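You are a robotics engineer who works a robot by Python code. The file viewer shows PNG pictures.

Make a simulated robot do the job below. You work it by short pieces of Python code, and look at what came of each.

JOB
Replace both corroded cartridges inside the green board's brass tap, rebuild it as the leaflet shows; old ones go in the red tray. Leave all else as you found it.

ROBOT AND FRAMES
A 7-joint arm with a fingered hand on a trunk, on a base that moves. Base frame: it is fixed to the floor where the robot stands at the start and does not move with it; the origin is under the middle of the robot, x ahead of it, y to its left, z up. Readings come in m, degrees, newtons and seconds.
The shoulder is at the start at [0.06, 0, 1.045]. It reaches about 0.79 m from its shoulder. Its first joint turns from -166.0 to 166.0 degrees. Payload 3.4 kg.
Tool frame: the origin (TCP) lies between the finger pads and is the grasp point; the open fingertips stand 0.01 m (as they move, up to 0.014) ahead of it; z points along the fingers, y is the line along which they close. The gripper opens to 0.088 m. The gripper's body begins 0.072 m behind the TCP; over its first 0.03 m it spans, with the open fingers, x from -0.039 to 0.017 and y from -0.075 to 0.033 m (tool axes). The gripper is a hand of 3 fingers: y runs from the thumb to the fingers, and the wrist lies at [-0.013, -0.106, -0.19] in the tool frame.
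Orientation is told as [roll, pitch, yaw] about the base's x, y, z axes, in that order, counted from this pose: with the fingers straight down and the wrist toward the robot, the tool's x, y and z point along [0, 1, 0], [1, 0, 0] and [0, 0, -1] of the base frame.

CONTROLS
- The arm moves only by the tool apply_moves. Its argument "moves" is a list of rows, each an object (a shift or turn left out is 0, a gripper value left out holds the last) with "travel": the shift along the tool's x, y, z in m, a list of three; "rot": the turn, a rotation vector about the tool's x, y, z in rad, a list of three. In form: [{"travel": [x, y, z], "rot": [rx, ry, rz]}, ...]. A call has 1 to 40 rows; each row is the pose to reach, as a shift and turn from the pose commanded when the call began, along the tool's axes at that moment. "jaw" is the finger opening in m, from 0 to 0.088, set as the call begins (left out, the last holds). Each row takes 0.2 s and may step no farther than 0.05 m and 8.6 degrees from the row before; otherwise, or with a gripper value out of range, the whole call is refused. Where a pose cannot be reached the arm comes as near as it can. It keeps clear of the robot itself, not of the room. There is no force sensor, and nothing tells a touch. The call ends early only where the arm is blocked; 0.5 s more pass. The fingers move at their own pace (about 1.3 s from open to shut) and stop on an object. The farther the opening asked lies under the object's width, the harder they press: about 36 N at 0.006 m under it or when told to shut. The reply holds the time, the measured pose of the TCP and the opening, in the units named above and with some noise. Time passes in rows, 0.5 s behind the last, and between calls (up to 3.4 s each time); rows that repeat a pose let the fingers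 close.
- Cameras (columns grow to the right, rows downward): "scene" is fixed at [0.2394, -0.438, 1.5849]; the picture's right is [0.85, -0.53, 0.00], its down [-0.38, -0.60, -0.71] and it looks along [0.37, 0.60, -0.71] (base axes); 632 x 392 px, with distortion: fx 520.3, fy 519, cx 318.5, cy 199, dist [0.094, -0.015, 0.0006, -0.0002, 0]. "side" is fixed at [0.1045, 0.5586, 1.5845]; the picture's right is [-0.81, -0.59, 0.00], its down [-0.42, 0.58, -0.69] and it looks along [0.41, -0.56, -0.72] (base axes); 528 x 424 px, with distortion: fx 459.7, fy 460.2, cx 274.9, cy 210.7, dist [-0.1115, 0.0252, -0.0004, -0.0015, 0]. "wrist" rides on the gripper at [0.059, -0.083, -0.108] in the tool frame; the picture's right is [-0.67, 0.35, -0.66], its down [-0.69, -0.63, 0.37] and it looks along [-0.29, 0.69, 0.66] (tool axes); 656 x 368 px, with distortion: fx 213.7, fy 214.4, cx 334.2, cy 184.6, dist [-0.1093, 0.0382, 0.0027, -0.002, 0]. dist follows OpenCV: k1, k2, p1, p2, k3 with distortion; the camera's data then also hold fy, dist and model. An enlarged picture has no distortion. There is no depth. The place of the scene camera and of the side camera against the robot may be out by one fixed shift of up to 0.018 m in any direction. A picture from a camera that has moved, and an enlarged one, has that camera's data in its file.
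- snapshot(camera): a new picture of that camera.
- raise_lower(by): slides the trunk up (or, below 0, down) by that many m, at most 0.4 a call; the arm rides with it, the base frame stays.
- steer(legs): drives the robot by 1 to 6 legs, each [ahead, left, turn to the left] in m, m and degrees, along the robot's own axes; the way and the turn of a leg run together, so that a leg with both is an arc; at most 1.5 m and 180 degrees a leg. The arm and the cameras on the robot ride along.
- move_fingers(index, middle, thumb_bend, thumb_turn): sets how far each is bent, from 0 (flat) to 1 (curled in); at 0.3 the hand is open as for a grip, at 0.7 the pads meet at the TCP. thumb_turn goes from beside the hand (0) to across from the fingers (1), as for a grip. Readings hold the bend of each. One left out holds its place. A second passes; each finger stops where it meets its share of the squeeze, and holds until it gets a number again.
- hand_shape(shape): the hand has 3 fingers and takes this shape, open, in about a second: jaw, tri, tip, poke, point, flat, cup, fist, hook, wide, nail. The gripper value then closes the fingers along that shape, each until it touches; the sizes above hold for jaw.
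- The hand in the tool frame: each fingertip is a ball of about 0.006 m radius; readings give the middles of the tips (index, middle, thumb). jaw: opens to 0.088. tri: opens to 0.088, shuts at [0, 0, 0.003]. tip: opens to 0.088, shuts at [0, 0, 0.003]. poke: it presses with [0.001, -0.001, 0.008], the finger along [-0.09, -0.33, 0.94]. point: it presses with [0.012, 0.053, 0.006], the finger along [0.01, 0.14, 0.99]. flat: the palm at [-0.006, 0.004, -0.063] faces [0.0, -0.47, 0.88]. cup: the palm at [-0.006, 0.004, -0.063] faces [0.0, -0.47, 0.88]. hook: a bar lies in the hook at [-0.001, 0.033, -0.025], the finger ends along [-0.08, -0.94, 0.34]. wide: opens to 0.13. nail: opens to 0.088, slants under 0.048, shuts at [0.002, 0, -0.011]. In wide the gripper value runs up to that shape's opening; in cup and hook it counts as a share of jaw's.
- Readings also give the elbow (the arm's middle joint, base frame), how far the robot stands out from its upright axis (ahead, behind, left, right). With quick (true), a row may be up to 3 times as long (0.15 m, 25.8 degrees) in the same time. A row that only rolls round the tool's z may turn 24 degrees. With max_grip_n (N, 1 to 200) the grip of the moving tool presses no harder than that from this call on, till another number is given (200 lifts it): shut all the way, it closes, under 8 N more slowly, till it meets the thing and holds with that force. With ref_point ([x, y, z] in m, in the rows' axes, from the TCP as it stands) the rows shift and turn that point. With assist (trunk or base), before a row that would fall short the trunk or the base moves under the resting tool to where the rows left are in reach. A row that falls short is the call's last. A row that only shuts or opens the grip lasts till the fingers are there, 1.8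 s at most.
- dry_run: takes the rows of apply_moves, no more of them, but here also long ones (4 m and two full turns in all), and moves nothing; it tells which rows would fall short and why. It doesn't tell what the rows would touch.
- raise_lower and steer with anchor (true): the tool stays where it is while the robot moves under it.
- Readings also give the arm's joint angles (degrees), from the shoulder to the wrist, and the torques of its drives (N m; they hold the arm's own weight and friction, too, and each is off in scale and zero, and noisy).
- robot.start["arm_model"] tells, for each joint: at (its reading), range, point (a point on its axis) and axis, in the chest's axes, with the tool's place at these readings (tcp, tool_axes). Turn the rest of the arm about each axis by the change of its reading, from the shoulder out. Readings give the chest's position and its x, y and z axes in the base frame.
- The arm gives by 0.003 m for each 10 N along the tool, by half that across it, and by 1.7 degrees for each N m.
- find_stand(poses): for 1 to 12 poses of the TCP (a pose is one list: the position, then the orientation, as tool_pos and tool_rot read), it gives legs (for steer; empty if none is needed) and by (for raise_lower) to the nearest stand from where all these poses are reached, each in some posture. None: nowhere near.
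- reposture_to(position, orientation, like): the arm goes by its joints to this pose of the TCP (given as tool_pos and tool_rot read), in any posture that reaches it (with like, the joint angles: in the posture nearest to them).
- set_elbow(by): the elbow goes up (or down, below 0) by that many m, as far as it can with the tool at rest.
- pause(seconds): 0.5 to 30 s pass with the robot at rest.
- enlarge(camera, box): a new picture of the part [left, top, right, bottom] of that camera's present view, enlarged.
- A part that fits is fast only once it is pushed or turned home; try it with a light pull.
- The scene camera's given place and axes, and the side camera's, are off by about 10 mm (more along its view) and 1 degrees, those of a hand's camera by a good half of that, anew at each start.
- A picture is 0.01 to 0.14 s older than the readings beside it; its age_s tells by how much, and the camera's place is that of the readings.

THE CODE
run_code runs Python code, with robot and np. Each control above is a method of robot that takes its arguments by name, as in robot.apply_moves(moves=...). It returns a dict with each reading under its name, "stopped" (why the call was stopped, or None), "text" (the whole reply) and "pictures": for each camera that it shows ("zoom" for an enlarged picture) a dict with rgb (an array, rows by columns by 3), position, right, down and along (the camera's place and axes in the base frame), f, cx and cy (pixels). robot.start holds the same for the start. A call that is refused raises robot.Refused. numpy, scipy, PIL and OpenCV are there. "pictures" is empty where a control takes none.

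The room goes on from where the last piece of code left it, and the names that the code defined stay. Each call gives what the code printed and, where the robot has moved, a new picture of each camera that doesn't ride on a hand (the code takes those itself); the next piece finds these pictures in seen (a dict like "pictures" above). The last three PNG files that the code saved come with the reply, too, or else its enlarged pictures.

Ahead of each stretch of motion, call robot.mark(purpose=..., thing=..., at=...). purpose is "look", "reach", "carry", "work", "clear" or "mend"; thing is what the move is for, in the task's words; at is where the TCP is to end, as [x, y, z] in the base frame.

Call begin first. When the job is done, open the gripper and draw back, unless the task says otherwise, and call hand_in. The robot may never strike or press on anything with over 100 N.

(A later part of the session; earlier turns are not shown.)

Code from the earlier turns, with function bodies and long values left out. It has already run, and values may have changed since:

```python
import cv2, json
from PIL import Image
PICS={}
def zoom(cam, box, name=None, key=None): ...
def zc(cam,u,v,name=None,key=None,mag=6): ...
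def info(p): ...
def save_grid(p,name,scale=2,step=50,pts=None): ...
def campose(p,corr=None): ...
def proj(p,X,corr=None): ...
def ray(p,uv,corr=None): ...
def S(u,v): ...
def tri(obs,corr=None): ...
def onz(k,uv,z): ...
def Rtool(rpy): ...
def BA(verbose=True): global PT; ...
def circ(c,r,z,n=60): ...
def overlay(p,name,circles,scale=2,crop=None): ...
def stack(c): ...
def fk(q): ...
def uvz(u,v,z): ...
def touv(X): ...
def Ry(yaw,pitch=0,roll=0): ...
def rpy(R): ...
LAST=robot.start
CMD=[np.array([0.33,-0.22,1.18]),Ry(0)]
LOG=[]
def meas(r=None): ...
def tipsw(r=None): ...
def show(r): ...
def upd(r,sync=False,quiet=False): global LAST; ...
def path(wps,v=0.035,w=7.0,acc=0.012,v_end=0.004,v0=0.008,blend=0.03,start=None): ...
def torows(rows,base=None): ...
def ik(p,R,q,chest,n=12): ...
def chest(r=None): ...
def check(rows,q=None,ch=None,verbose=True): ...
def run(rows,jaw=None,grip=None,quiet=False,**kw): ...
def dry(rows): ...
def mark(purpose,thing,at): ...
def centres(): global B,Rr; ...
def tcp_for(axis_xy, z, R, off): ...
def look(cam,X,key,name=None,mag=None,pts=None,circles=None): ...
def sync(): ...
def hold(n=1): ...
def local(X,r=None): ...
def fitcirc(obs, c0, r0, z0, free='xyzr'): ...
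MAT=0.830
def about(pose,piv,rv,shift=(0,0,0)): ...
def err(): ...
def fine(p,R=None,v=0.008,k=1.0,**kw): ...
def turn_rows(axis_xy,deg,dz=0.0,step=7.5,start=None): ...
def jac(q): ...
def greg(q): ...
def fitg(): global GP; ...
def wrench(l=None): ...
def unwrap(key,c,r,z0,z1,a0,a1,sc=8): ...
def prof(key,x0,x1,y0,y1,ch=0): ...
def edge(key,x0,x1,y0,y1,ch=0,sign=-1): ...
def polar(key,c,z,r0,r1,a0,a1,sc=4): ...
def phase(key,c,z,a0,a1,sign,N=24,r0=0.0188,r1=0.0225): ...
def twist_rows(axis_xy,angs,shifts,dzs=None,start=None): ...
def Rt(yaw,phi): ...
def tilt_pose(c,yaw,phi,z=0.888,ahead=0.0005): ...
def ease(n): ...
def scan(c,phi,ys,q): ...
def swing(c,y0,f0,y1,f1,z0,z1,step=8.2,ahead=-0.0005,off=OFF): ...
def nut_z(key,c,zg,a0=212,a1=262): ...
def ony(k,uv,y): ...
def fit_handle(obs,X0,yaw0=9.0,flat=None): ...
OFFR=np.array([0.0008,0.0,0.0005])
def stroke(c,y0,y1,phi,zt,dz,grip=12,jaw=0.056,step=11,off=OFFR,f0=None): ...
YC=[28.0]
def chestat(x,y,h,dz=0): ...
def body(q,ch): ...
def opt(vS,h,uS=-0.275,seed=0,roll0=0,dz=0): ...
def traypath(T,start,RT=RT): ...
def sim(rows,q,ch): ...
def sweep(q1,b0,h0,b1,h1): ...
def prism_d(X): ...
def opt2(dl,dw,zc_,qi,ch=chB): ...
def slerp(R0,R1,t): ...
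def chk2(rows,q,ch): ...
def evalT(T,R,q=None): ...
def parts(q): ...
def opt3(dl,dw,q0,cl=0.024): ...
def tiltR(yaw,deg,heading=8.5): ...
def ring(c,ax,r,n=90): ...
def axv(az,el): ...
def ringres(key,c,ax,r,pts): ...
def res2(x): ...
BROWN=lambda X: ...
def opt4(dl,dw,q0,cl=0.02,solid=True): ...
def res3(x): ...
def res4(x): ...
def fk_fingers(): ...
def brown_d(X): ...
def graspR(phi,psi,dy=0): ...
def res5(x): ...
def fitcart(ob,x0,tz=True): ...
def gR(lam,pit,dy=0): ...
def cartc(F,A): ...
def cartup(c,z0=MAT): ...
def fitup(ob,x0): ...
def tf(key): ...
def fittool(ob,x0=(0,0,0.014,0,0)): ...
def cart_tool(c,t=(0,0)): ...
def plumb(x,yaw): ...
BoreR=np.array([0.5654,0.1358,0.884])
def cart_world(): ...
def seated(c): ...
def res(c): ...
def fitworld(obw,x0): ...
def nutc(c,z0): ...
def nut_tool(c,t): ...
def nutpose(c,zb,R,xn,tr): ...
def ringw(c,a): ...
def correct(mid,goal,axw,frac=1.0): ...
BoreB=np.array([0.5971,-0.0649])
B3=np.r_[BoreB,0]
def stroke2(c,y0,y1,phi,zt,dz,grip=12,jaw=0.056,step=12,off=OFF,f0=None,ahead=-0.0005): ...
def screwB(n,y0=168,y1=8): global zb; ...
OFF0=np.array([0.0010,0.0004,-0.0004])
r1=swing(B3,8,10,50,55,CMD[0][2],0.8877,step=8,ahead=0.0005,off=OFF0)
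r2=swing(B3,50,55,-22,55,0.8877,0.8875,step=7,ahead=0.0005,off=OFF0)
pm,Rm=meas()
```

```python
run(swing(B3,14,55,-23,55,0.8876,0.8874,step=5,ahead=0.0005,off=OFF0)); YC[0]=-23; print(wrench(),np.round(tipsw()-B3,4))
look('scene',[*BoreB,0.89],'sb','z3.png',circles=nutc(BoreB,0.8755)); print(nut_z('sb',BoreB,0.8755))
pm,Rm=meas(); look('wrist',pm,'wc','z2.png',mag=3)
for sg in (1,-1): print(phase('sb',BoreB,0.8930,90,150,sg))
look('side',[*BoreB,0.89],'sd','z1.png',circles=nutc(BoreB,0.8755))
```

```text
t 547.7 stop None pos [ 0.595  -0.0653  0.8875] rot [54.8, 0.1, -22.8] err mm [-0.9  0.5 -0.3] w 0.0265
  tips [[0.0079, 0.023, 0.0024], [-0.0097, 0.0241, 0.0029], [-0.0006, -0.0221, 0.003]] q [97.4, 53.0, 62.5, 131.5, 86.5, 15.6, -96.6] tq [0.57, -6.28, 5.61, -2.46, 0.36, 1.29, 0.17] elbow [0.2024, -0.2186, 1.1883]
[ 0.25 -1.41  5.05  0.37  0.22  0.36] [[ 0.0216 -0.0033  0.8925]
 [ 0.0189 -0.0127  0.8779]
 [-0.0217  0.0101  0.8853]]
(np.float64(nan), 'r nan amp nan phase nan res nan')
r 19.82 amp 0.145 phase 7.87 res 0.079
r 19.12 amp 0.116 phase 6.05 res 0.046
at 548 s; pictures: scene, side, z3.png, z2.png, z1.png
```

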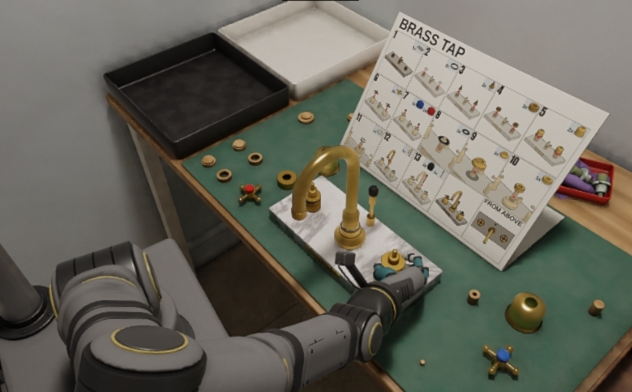

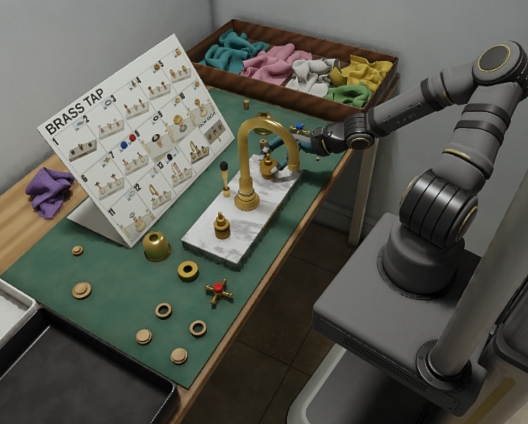

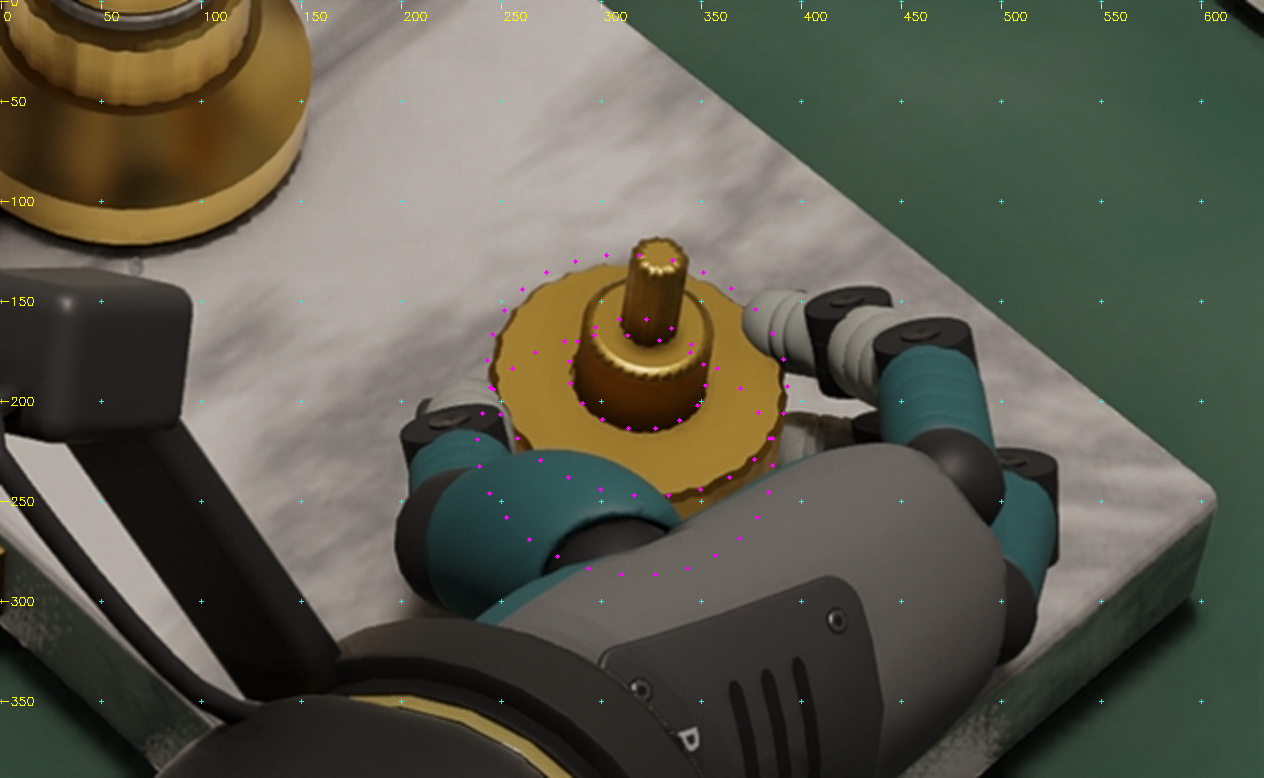

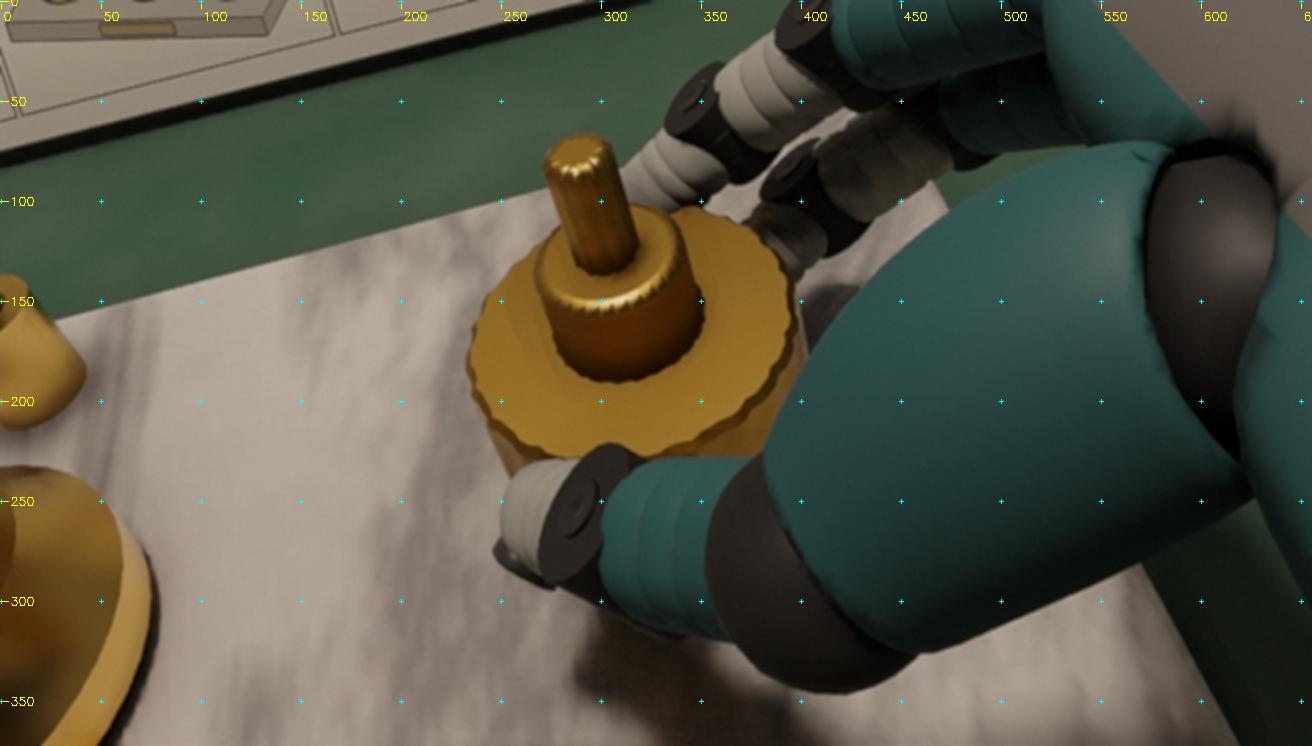

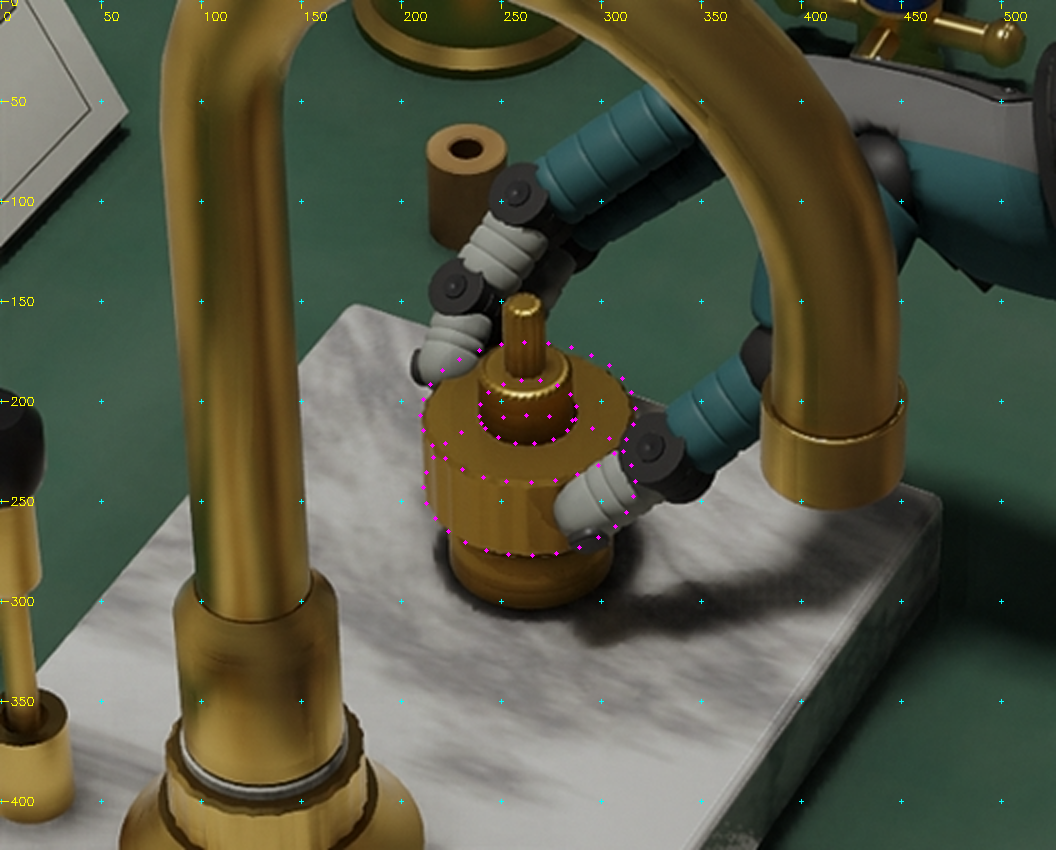

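```python
print({k:(v if k!='rgb' else None) for k,v in PICS['sc30'].items()})
for k in ['sc22','sc24','sc25','sc26','sc27','sc28','sc30','sc31']:
    try: print(k,nut_z(k,BoreB,0.8755), phase(k,BoreB,0.856,212,262,1,r0=0.013,r1=0.019))
    except Exception as e: print(k,'x',e)
def tile(keys,c,name,half=110):
    ims=[]
    for k in keys:
        p=PICS[k]; q=proj(p,np.array(c)); u,v=int(q[0]),int(q[1])
        im=cv2.copyMakeBorder(p['rgb'],half,half,half,half,cv2.BORDER_CONSTANT)[max(v,0):v+2*half,max(u,0):u+2*half]
        im=cv2.resize(im,(440,440),interpolation=cv2.INTER_CUBIC).copy(); cv2.putText(im,k,(5,20),0,0.7,(255,255,0),2); ims.append(im)
    while len(ims)%3: ims.append(ims[0]*0)
    Image.fromarray(np.vstack([np.hstack(ims[i:i+3]) for i in range(0,len(ims),3)])).save(name)
tile(['sc24','sc25','sc26','sc27','sc28','sc30'],[*BoreB,0.88],'z1.png')
```

```text
{'position': array([ 0.2394, -0.438 ,  1.5849]), 'right': array([ 0.8481, -0.5298,  0.    ]), 'down': array([-0.3751, -0.6004, -0.7062]), 'along': array([ 0.3742,  0.599 , -0.708 ]), 'f': 3102.8, 'cx': -115.9, 'cy': -184.9, 'age_s': 0.049, 'rgb': None, 'cam': 'scene'}
sc22 (np.float64(0.87531), 'r 20.36 amp 0.177 phase 5.37 res 0.073') r 16.78 amp 0.294 phase 12.38 res 0.441
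sc24 (np.float64(0.87528), 'r 20.36 amp 0.177 phase 5.29 res 0.074') r 17.41 amp 0.102 phase 1.11 res 0.468
sc25 (np.float64(0.87528), 'r 20.36 amp 0.182 phase 5.10 res 0.077') r 17.26 amp 0.095 phase 12.82 res 0.472
sc26 (np.float64(0.87528), 'r 20.36 amp 0.184 phase 8.23 res 0.079') r 17.24 amp 0.099 phase 4.82 res 0.248
sc27 (np.float64(nan), 'r nan amp nan phase nan res nan') r 17.03 amp 0.309 phase 4.67 res 0.645
sc28 (np.float64(nan), 'r nan amp nan phase nan res nan') r nan amp nan phase nan res nan
sc30 (np.float64(0.87626), 'r 20.36 amp 0.172 phase 0.04 res 0.103') r 17.49 amp 0.098 phase 8.81 res 0.363
sc31 (np.float64(0.87685), 'r 20.35 amp 0.206 phase 6.96 res 0.084') r 17.53 amp 0.209 phase 0.87 res 0.295
at 548 s; pictures: z1.png
```

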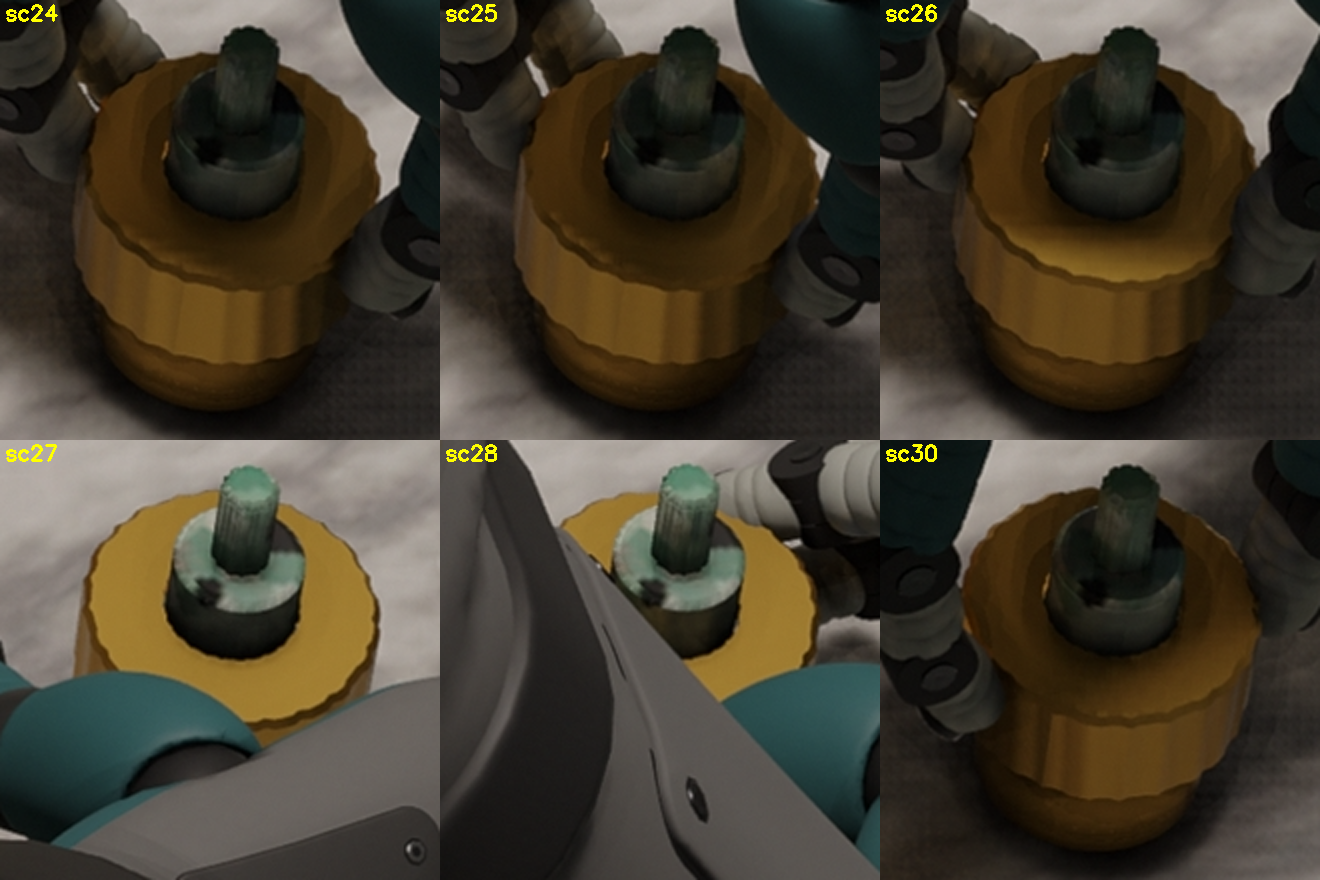

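```python
p0,R0=CMD
wps=[(p0-R0[:,2]*0.02+[0,0,0.012],Rt(-18,50)),([0.605,-0.085,0.975],Rt(15,20))]
rows=hold()+path(wps,v=0.03,w=8,blend=0.02,v0=0.008,v_end=0.012)
check(rows); print(sim(rows,np.array(LAST['joint angles']),chest())[::2])
mark('clear','blue side nut',rows[-1][0])
run(rows,jaw=0.058)
look('scene',[*BoreB,0.89],'sc','z3.png',circles=nutc(BoreB,0.8753)); print(nut_z('sc',BoreB,0.8753))
for l in LOG:
    if 200<l['time_s']<250: print(l['time_s'],l['tool_pos'],l['tool_rot'],l['grip_width'],np.round(l['joint angles']))
nr=np.array([0.5678,0.2399])
look('scene',[*nr,0.84],'sa','z1.png',circles=nutc(nr,MAT))
look('side',[*nr,0.84],'sd','z2.png',circles=nutc(nr,MAT))
```

```text
rows 9 clear {'spout': (0.064, 0, 9), 'leaf': (0.133, 0, 1), 'knob': (0.091, 0, 0)} ikerr 0.0001 q [ 75.  20.  51. 109.  32.  44. -57.] elbow [ 0.2538 -0.1     1.2828]
[[ 98.  54.  63. 132.  88.  15. -98.   0.]
 [ 94.  37.  59. 128.  66.  26. -72.   0.]
 [ 86.  28.  55. 121.  52.  34. -63.   0.]
 [ 79.  22.  52. 114.  40.  41. -59.   0.]
 [ 75.  20.  51. 109.  32.  44. -57.   0.]]
t 551.0 stop None pos [ 0.6051 -0.0861  0.9752] rot [20.2, -0.1, 14.9] err mm [ 0.1 -1.1  0.2] w 0.0596
  tips [[0.0051, 0.035, 0.0038], [-0.0104, 0.0345, 0.0044], [-0.0003, -0.0365, 0.003]] q [74.2, 20.4, 50.1, 109.1, 32.6, 44.8, -57.0] tq [-0.29, -5.96, 1.43, -4.91, 0.25, 0.05, 0.06] elbow [0.256, -0.1, 1.2833]
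(np.float64(0.87515), 'r 20.36 amp 0.178 phase 7.49 res 0.071')
200.3 [0.5649, 0.1364, 0.89] [0.0, -0.2, -34.9] 0.0372 [ 22.  27.  61. 124. -77.  60. 123.]
203.6 [0.6625, 0.2383, 0.863] [0.1, -0.2, -49.6] 0.037 [-10.  58.  47.  76. -78.  82. 122.]
204.8 [0.6622, 0.2371, 0.8556] [0.1, -0.2, -49.6] 0.037 [-10.  59.  47.  76. -79.  81. 123.]
205.9 [0.6623, 0.2367, 0.8559] [0.1, -0.2, -49.6] 0.0634 [-10.  59.  47.  76. -79.  81. 122.]
207.0 [0.6622, 0.2367, 0.8558] [0.1, -0.2, -49.6] 0.0629 [-22.  51.  25.  76. -62.  71. 119.]
210.7 [0.5657, 0.1379, 0.8945] [-55.1, -0.2, -4.8] 0.0629 [-27.  39.  24. 106. -76.  85.  77.]
211.5 [0.566, 0.137, 0.8851] [-55.1, -0.2, -4.8] 0.0629 [-27.  40.  24. 106. -77.  84.  78.]
213.6 [0.5658, 0.1361, 0.8842] [-55.0, -0.1, -4.9] 0.0252 [-27.  40.  23. 106. -77.  84.  78.]
215.2 [0.5653, 0.1364, 0.8842] [-54.9, -0.2, 28.6] 0.0247 [ -23.   25.   25.  132. -104.   64.   83.]
216.7 [0.5619, 0.1368, 0.8847] [-55.0, 0.1, 28.4] 0.0554 [ -23.   25.   25.  132. -104.   64.   83.]
220.3 [0.5644, 0.1348, 0.8877] [-14.9, -0.1, -144.8] 0.0554 [-10.  48.  14.  72.  -6. 100. 164.]
222.1 [0.5642, 0.1345, 0.8876] [-15.0, -0.1, -144.6] 0.0345 [-10.  48.  14.  72.  -6. 100. 164.]
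225.9 [0.5645, 0.1377, 0.8869] [-15.0, 0.1, 20.3] 0.0331 [ -8.   8.  20. 134. -86.  19.  81.]
227.3 [0.5649, 0.1386, 0.8892] [-15.0, 0.0, 20.3] 0.0586 [ -8.   8.  20. 134. -86.  19.  81.]
230.7 [0.5647, 0.1349, 0.8884] [-14.8, 0.2, -144.7] 0.0579 [-11.  47.  13.  73.  -5. 100. 164.]
232.7 [0.5644, 0.1347, 0.888] [-14.9, 0.1, -144.6] 0.0339 [-11.  48.  13.  72.  -5. 100. 164.]
236.5 [0.5658, 0.1364, 0.8884] [-15.3, 0.0, 20.3] 0.0321 [ -7.   8.  22. 134. -86.  19.  81.]
237.7 [0.5648, 0.1382, 0.8902] [-15.3, -0.1, 20.2] 0.0568 [ -7.   8.  22. 134. -86.  20.  81.]
241.0 [0.5639, 0.1357, 0.8895] [-14.8, 0.1, -144.7] 0.0576 [-10.  47.  14.  73.  -6. 100. 164.]
242.7 [0.5633, 0.1339, 0.8877] [-14.8, 0.1, -144.7] 0.0348 [-10.  47.  14.  73.  -6. 100. 164.]
246.4 [0.5658, 0.1392, 0.891] [-15.4, 0.0, 20.4] 0.0323 [ -6.   8.  23. 134. -85.  20.  80.]
247.8 [0.5675, 0.1381, 0.8905] [-15.2, 0.0, 20.0] 0.0584 [ -6.   8.  23. 134. -85.  20.  80.]
at 551 s; pictures: scene, side, z3.png, z1.png, z2.png
```

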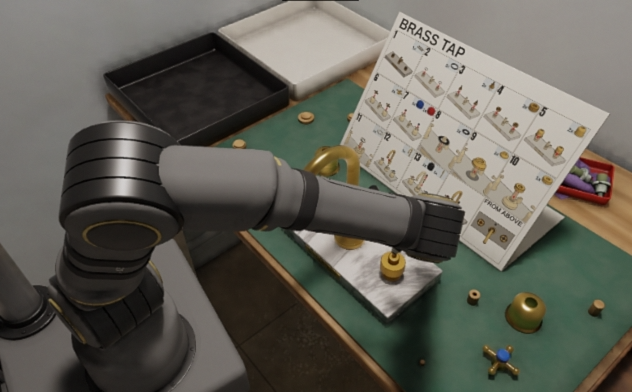

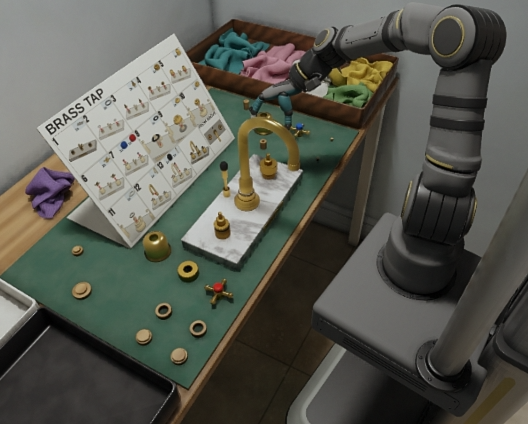

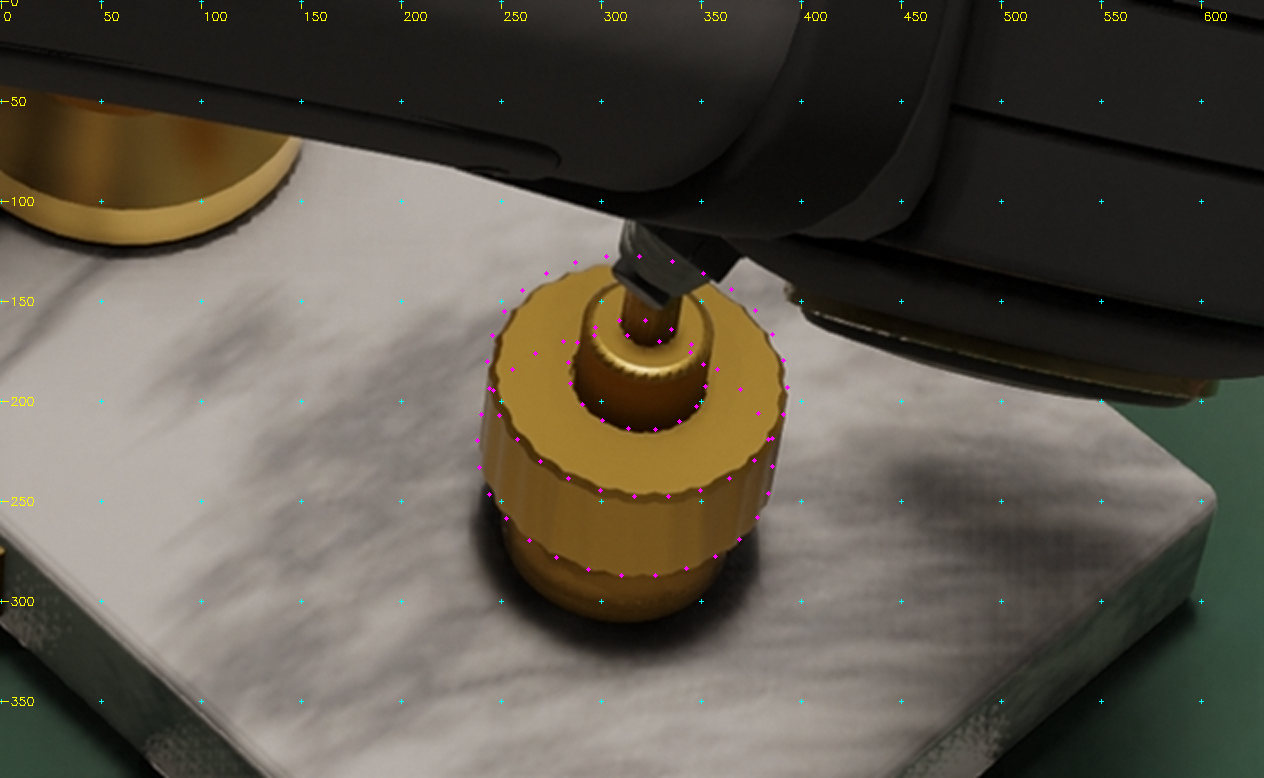

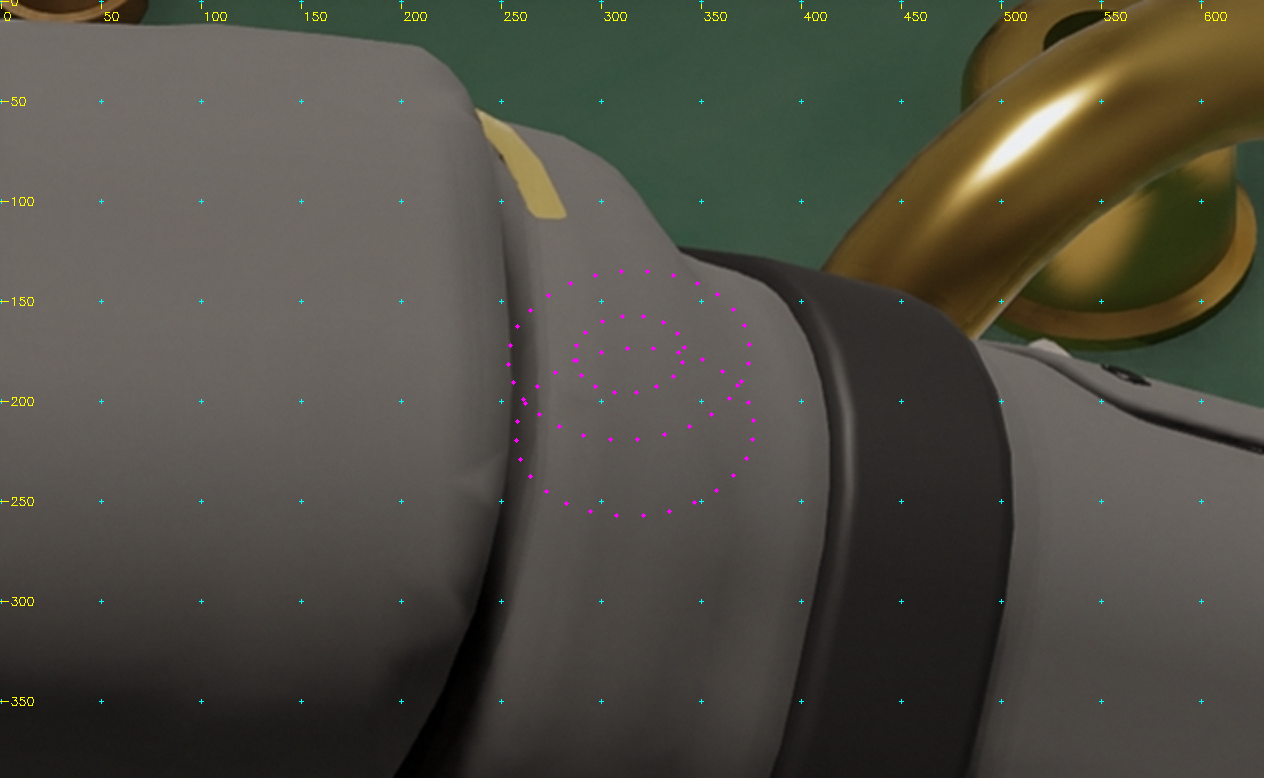

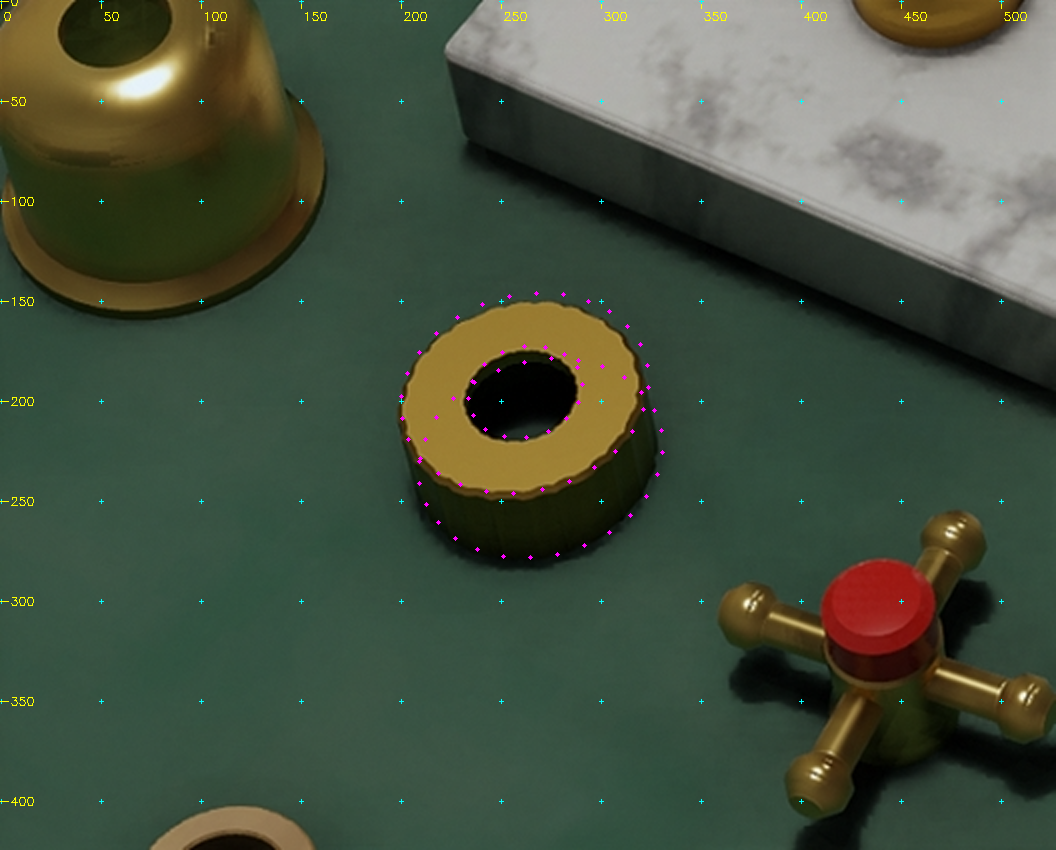

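```python
f,_=fitcirc([('sd',[(465,402),(480,368),(525,350),(565,360),(578,392),(560,425),(515,442),(478,430)])],nr,0.0094,0.8480,'xyr'); print(f,_)
nr=np.array([f['x'],f['y']])
for l in LOG:
    if 295<l['time_s']<320: print(l['time_s'],l['tool_pos'],l['tool_rot'],l['grip_width'],np.round(l['joint angles']))
gN,RN=tilt_pose(nr,15,-15,0.8428,-0.0005); gN=gN-np.array([0.0010,-0.0003,0])
q0=np.array(LAST['joint angles'])
wps=[([0.64,-0.075,1.10],Rt(10,10)),([0.665,0.03,1.16],Rt(5,0)),([0.655,0.15,1.13],Rt(5,-10)),([0.59,0.24,0.97],Rt(12,-15)),(gN+[0,0,0.04],RN),(gN,RN)]
rows=path(wps,v=0.04,blend=0.05,v0=0.012); check(rows); print(sim(rows,q0,chest())[::2]); dry(rows)
```

```text
{'x': 0.5681, 'y': 0.2406, 'z': 0.848, 'r': 0.0095} [-0.1   0.09 -0.11  0.15 -0.1  -0.02  0.07  0.02]
297.8 [0.5648, 0.1364, 0.895] [-15.2, -0.1, 20.3] 0.032 [ -4.   7.  24. 134. -84.  19.  79.]
299.2 [0.5648, 0.1357, 0.896] [-15.2, -0.2, 20.3] 0.0581 [ -4.   7.  24. 134. -83.  19.  78.]
302.6 [0.5655, 0.1352, 0.8937] [-14.9, 0.1, -144.8] 0.058 [-10.  47.  15.  73.  -6. 101. 165.]
304.4 [0.5653, 0.1354, 0.8935] [-14.8, 0.1, -144.7] 0.0336 [-10.  47.  15.  73.  -6. 101. 165.]
308.2 [0.5645, 0.1363, 0.8966] [-15.1, 0.0, 20.5] 0.0344 [ -4.   6.  25. 134. -82.  19.  77.]
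309.8 [0.5645, 0.1368, 0.9492] [-15.1, 0.0, 20.3] 0.0328 [ -2.  -2.  25. 132. -48.  21.  43.]
312.0 [0.5681, 0.2399, 0.8471] [-15.0, -0.2, 20.3] 0.0328 [-18.  27.  26. 120. -91.  34.  93.]
312.6 [0.568, 0.2413, 0.8428] [-15.0, -0.2, 20.3] 0.033 [-19.  28.  26. 120. -92.  35.  94.]
314.0 [0.5677, 0.2415, 0.8426] [-15.0, -0.2, 20.3] 0.0525 [-19.  28.  26. 120. -92.  35.  95.]
316.6 [0.5645, 0.1364, 0.9084] [0.1, 0.0, 0.1] 0.0525 [  0.   4.  25. 133. -63.  18.  82.]
317.6 [0.5643, 0.1374, 0.9026] [0.1, 0.0, 0.1] 0.0377 [ -1.   5.  25. 134. -68.  18.  87.]
319.8 [0.5644, 0.1374, 0.9026] [0.1, 0.0, 0.1] 0.0099 [ -1.   5.  25. 134. -68.  18.  87.]
rows 21 clear {'spout': (0.078, 0, 9), 'leaf': (0.095, 20, 1), 'knob': (0.109, 0, 1)} ikerr 0.0002 q [ -7.  35.  42. 117. -94.  46.  95.] elbow [0.3644 0.0432 1.2458]
[[ 74.  18.  50. 108.  32.  46. -55.   0.]
 [ 71.  10.  50. 101.  29.  50. -44.   0.]
 [ 64.   5.  51.  93.  19.  52. -27.   0.]
 [ 53.   5.  55.  87.  -1.  53.  -4.   0.]
 [ 38.   8.  58.  86. -24.  56.  19.   0.]
 [ 24.  12.  58.  91. -40.  56.  36.   0.]
 [ 16.  14.  57. 101. -51.  52.  50.   0.]
 [  6.  19.  53. 108. -64.  50.  65.   0.]
 [ -1.  25.  48. 115. -78.  47.  80.   0.]
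 [ -5.  31.  44. 117. -89.  46.  91.   0.]
 [ -7.  35.  42. 117. -94.  46.  95.   0.]]
dry: every row is in reach
fingertips at the last pose, as now bent (base frame): [[0.6, 0.254, 0.838], [0.604, 0.24, 0.842], [0.533, 0.231, 0.841]]
at 551 s; pictures: scene, side
```

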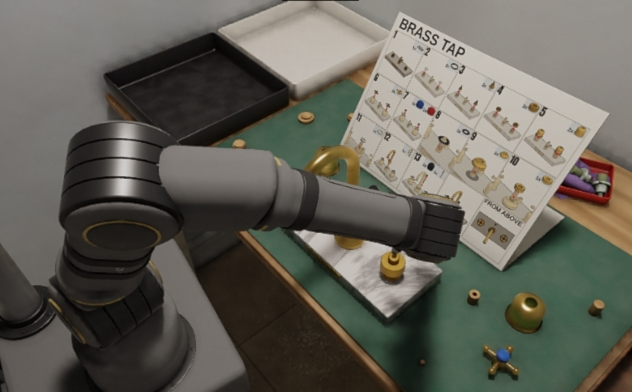

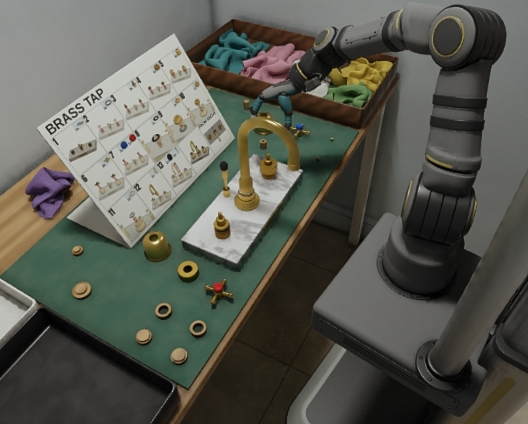

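```python
R3=np.r_[BoreR,0]
def redtest(q):
    st=(gN,RN); top=tilt_pose(R3,20,-15,0.895,-0.0005)
    rr=path([(gN+[0,0,0.06],RN),(top[0]+[0,0.02,0.055],top[1]),(top[0]+[0,0,0.04],top[1]),top],start=st)
    q,b,_=check(rr,q)
    q,b,_=check(swing(R3,20,-15,-145,-15,0.895,0.895,off=OFFR),q)
    q,b,_=check(swing(R3,-145,-15,20,-15,0.889,0.889,off=OFFR),q)
    q,b,_=check(swing(R3,20,-15,28,-55,0.889,0.885,off=OFFR)+swing(R3,28,-55,-40,-55,0.885,0.885,off=OFFR),q)
redtest(np.array([-7.,35,42,117,-94,46,95])); print()
redtest(np.array([-19.,28,26,120,-92,35,94])); print()
for xm in (0.60,0.62,0.64):
    wps=[([xm-0.01,-0.075,1.10],Rt(10,10)),([xm,0.03,1.16],Rt(5,0)),([xm-0.005,0.15,1.13],Rt(5,-10)),([0.58,0.24,0.97],Rt(12,-15)),(gN+[0,0,0.04],RN),(gN,RN)]
    rows=path(wps,v=0.04,blend=0.05,v0=0.012); check(rows); print(sim(rows,q0,chest())[::2,:3].T)
```

```text
rows 9 clear {'spout': (0.045, 8, 8), 'leaf': (0.099, 0, 1), 'knob': (0.083, 6, 1)} ikerr 0.0002 q [ 19.  10.  48. 134. -87.  23.  80.] elbow [0.2714 0.0027 1.2989]
rows 22 clear {'spout': (0.008, 21, 14), 'leaf': (0.074, 18, 9), 'knob': (0.043, 12, 3)} ikerr 0.0004 q [  1.  51.  32.  72. -16. 102. 172.] elbow [0.4196 0.0171 1.1877]
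rows 22 clear {'spout': (0.009, 0, 14), 'leaf': (0.071, 2, 9), 'knob': (0.043, 8, 3)} ikerr 0.0 q [ 18.  11.  48. 134. -91.  24.  83.] elbow [0.2774 0.0013 1.2971]
rows 16 clear {'spout': (0.056, 0, 8), 'leaf': (0.113, 14, 3), 'knob': (0.056, 15, 1)} ikerr 0.0 q [-17.  60.  35.  74. -69. 112.  83.] elbow [0.4216 0.0919 1.1513]

rows 9 clear {'spout': (0.045, 8, 8), 'leaf': (0.099, 0, 1), 'knob': (0.083, 6, 1)} ikerr 0.0002 q [ -2.   8.  26. 134. -84.  20.  79.] elbow [0.2631 0.0181 1.3006]
rows 22 clear {'spout': (0.022, 21, 14), 'leaf': (0.074, 18, 9), 'knob': (0.043, 12, 3)} ikerr 0.0 q [ -8.  48.  17.  72.  -7. 101. 166.] elbow [0.4101 0.0425 1.1968]
rows 22 clear {'spout': (0.024, 0, 14), 'leaf': (0.071, 2, 9), 'knob': (0.043, 8, 3)} ikerr 0.0 q [ -2.   9.  26. 134. -88.  20.  83.] elbow [0.268  0.0186 1.2992]
rows 16 clear {'spout': (0.056, 0, 8), 'leaf': (0.113, 14, 3), 'knob': (0.056, 15, 1)} ikerr 0.0 q [-25.  57.  23.  74. -60. 106.  81.] elbow [0.4061 0.112  1.1629]

rows 20 clear {'spout': (0.054, 5, 2), 'leaf': (0.095, 19, 1), 'knob': (0.109, 0, 1)} ikerr 0.0001 q [ 77. -59. 109. 117.  66.  21. -21.] elbow [0.1769 0.231  1.1706]
[[ 76.  80.  80.  78.  76.  73.  71.  71.  73.  76.]
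 [ 16.   0. -17. -29. -40. -49. -54. -58. -58. -59.]
 [ 51.  53.  53.  58.  64.  71.  80.  91. 101. 108.]]
rows 20 clear {'spout': (0.06, 5, 2), 'leaf': (0.095, 19, 1), 'knob': (0.109, 0, 1)} ikerr 0.0001 q [ 81. -50. 116. 117.  44.  14.  -5.] elbow [0.1968 0.2126 1.2015]
[[ 75.  77.  75.  75.  76.  73.  71.  72.  76.  80.]
 [ 17.   4.  -9. -19. -29. -37. -42. -47. -48. -50.]
 [ 51.  52.  55.  63.  72.  79.  86.  97. 108. 115.]]
rows 20 clear {'spout': (0.069, 5, 2), 'leaf': (0.095, 19, 1), 'knob': (0.109, 0, 1)} ikerr 0.0002 q [ -1.  38.  48. 117. -96.  50.  95.] elbow [0.3764 0.0303 1.2377]
[[74. 73. 68. 64. 59. 36. 23. 10.  3. -0.]
 [17.  8. -1. -5.  6. 12. 16. 24. 31. 37.]
 [51. 51. 54. 63. 83. 74. 68. 60. 53. 49.]]
at 551 s; pictures: none, as the robot has not moved
```

```python
for xm,zm,yw,pt in [(0.69,1.16,5,0),(0.72,1.16,5,0),(0.68,1.16,5,15),(0.66,1.17,-30,0),(0.66,1.17,45,0),(0.68,1.2,5,0)]:
    wps=[([xm-0.03,-0.075,1.10],Ry(10+(yw-10)/2,pt/2,10)),([xm,0.03,zm],Ry(yw,pt)),([xm-0.01,0.15,zm-0.03],Ry(yw,pt,-10)),([0.59,0.24,0.97],Rt(12,-15)),(gN+[0,0,0.04],RN),(gN,RN)]
    rows=path(wps,v=0.04,blend=0.05,v0=0.012); print(xm,zm,yw,pt,end=' '); check(rows)
```

```text
(q)
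0.69 1.16 5 0 rows 21 clear {'spout': (0.077, 0, 9), 'leaf': (0.095, 20, 1), 'knob': (0.109, 0, 1)} ikerr 0.0001 q [-13.  32.  35. 117. -91.  43.  95.] elbow [0.3528 0.0556 1.252 ]
0.72 1.16 5 0 rows 22 clear {'spout': (0.078, 0, 9), 'leaf': (0.095, 21, 1), 'knob': (0.109, 0, 1)} ikerr 0.0001 q [-20.  30.  27. 117. -88.  39.  95.] elbow [0.3405 0.0686 1.2569]
0.68 1.16 5 15 rows 21 clear {'spout': (0.078, 0, 9), 'leaf': (0.095, 20, 1), 'knob': (0.109, 0, 1)} ikerr 0.0001 q [-17.  31.  30. 117. -89.  40.  95.] elbow [0.3451 0.0637 1.2553]
0.66 1.17 -30 0 rows 22 clear {'spout': (0.07, 21, 14), 'leaf': (0.095, 21, 1), 'knob': (0.109, 0, 1)} ikerr 0.0001 q [  3.  42.  54. 117. -99.  54.  94.] elbow [0.388  0.0177 1.2279]
0.66 1.17 45 0 rows 21 clear {'spout': (0.082, 0, 9), 'leaf': (0.095, 20, 1), 'knob': (0.108, 0, 1)} ikerr 0.0002 q [-11.  33.  37. 117. -92.  44.  95.] elbow [0.3558 0.0524 1.2506]
0.68 1.2 5 0 rows 22 clear {'spout': (0.077, 0, 9), 'leaf': (0.095, 21, 1), 'knob': (0.109, 0, 1)} ikerr 0.0001 q [-10.  33.  37. 117. -92.  44.  95.] elbow [0.3569 0.0512 1.25  ]
at 551 s; pictures: none, as the robot has not moved
```

```python
xm,zm,yw,pt=0.70,1.15,15,20
wps=[([xm-0.035,-0.075,1.09],Ry(15,pt/2,10)),([xm,0.03,zm],Ry(yw,pt)),([xm-0.015,0.15,zm-0.03],Ry(yw,pt*0.7,-10)),([0.59,0.24,0.97],Rt(15,-15)),(gN+[0,0,0.04],RN),(gN,RN)]
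rows=path(wps,v=0.042,blend=0.05,v0=0.014); q,b,e=check(rows)
assert min(v[0] for v in b.values())>0.05 and q[2]<28
mark('reach','red side nut',gN)
r=run(rows,grip=12); print(wrench())
look('wrist',[*nr,0.845],'w','z1.png',mag=3,circles=nutc(nr,MAT))
look('scene',[*nr,0.84],'sc','z3.png',circles=nutc(nr,MAT),pts=tipsw())
look('side',[*nr,0.84],'sd','z2.png',circles=nutc(nr,MAT),pts=tipsw())
```

```text
rows 20 clear {'spout': (0.079, 0, 9), 'leaf': (0.095, 19, 1), 'knob': (0.109, 0, 1)} ikerr 0.0002 q [-22.  29.  24. 117. -87.  38.  95.] elbow [0.3373 0.0719 1.2579]
t 556.0 stop None pos [0.5688 0.2427 0.8442] rot [-14.8, 0.3, 14.8] err mm [1.8 1.3 1.4] w 0.0596
  tips [[0.0051, 0.035, 0.0038], [-0.0104, 0.0345, 0.0044], [-0.0003, -0.0365, 0.003]] q [-22.3, 29.2, 23.7, 116.9, -85.4, 37.7, 93.9] tq [0.63, -9.64, 1.02, -3.55, -0.16, 0.02, 0.0] elbow [0.3333, 0.0715, 1.2593]
[-1.91 -1.75  1.1  -0.01  0.11 -0.01]
at 556 s; pictures: scene, side, z1.png, z3.png, z2.png
```

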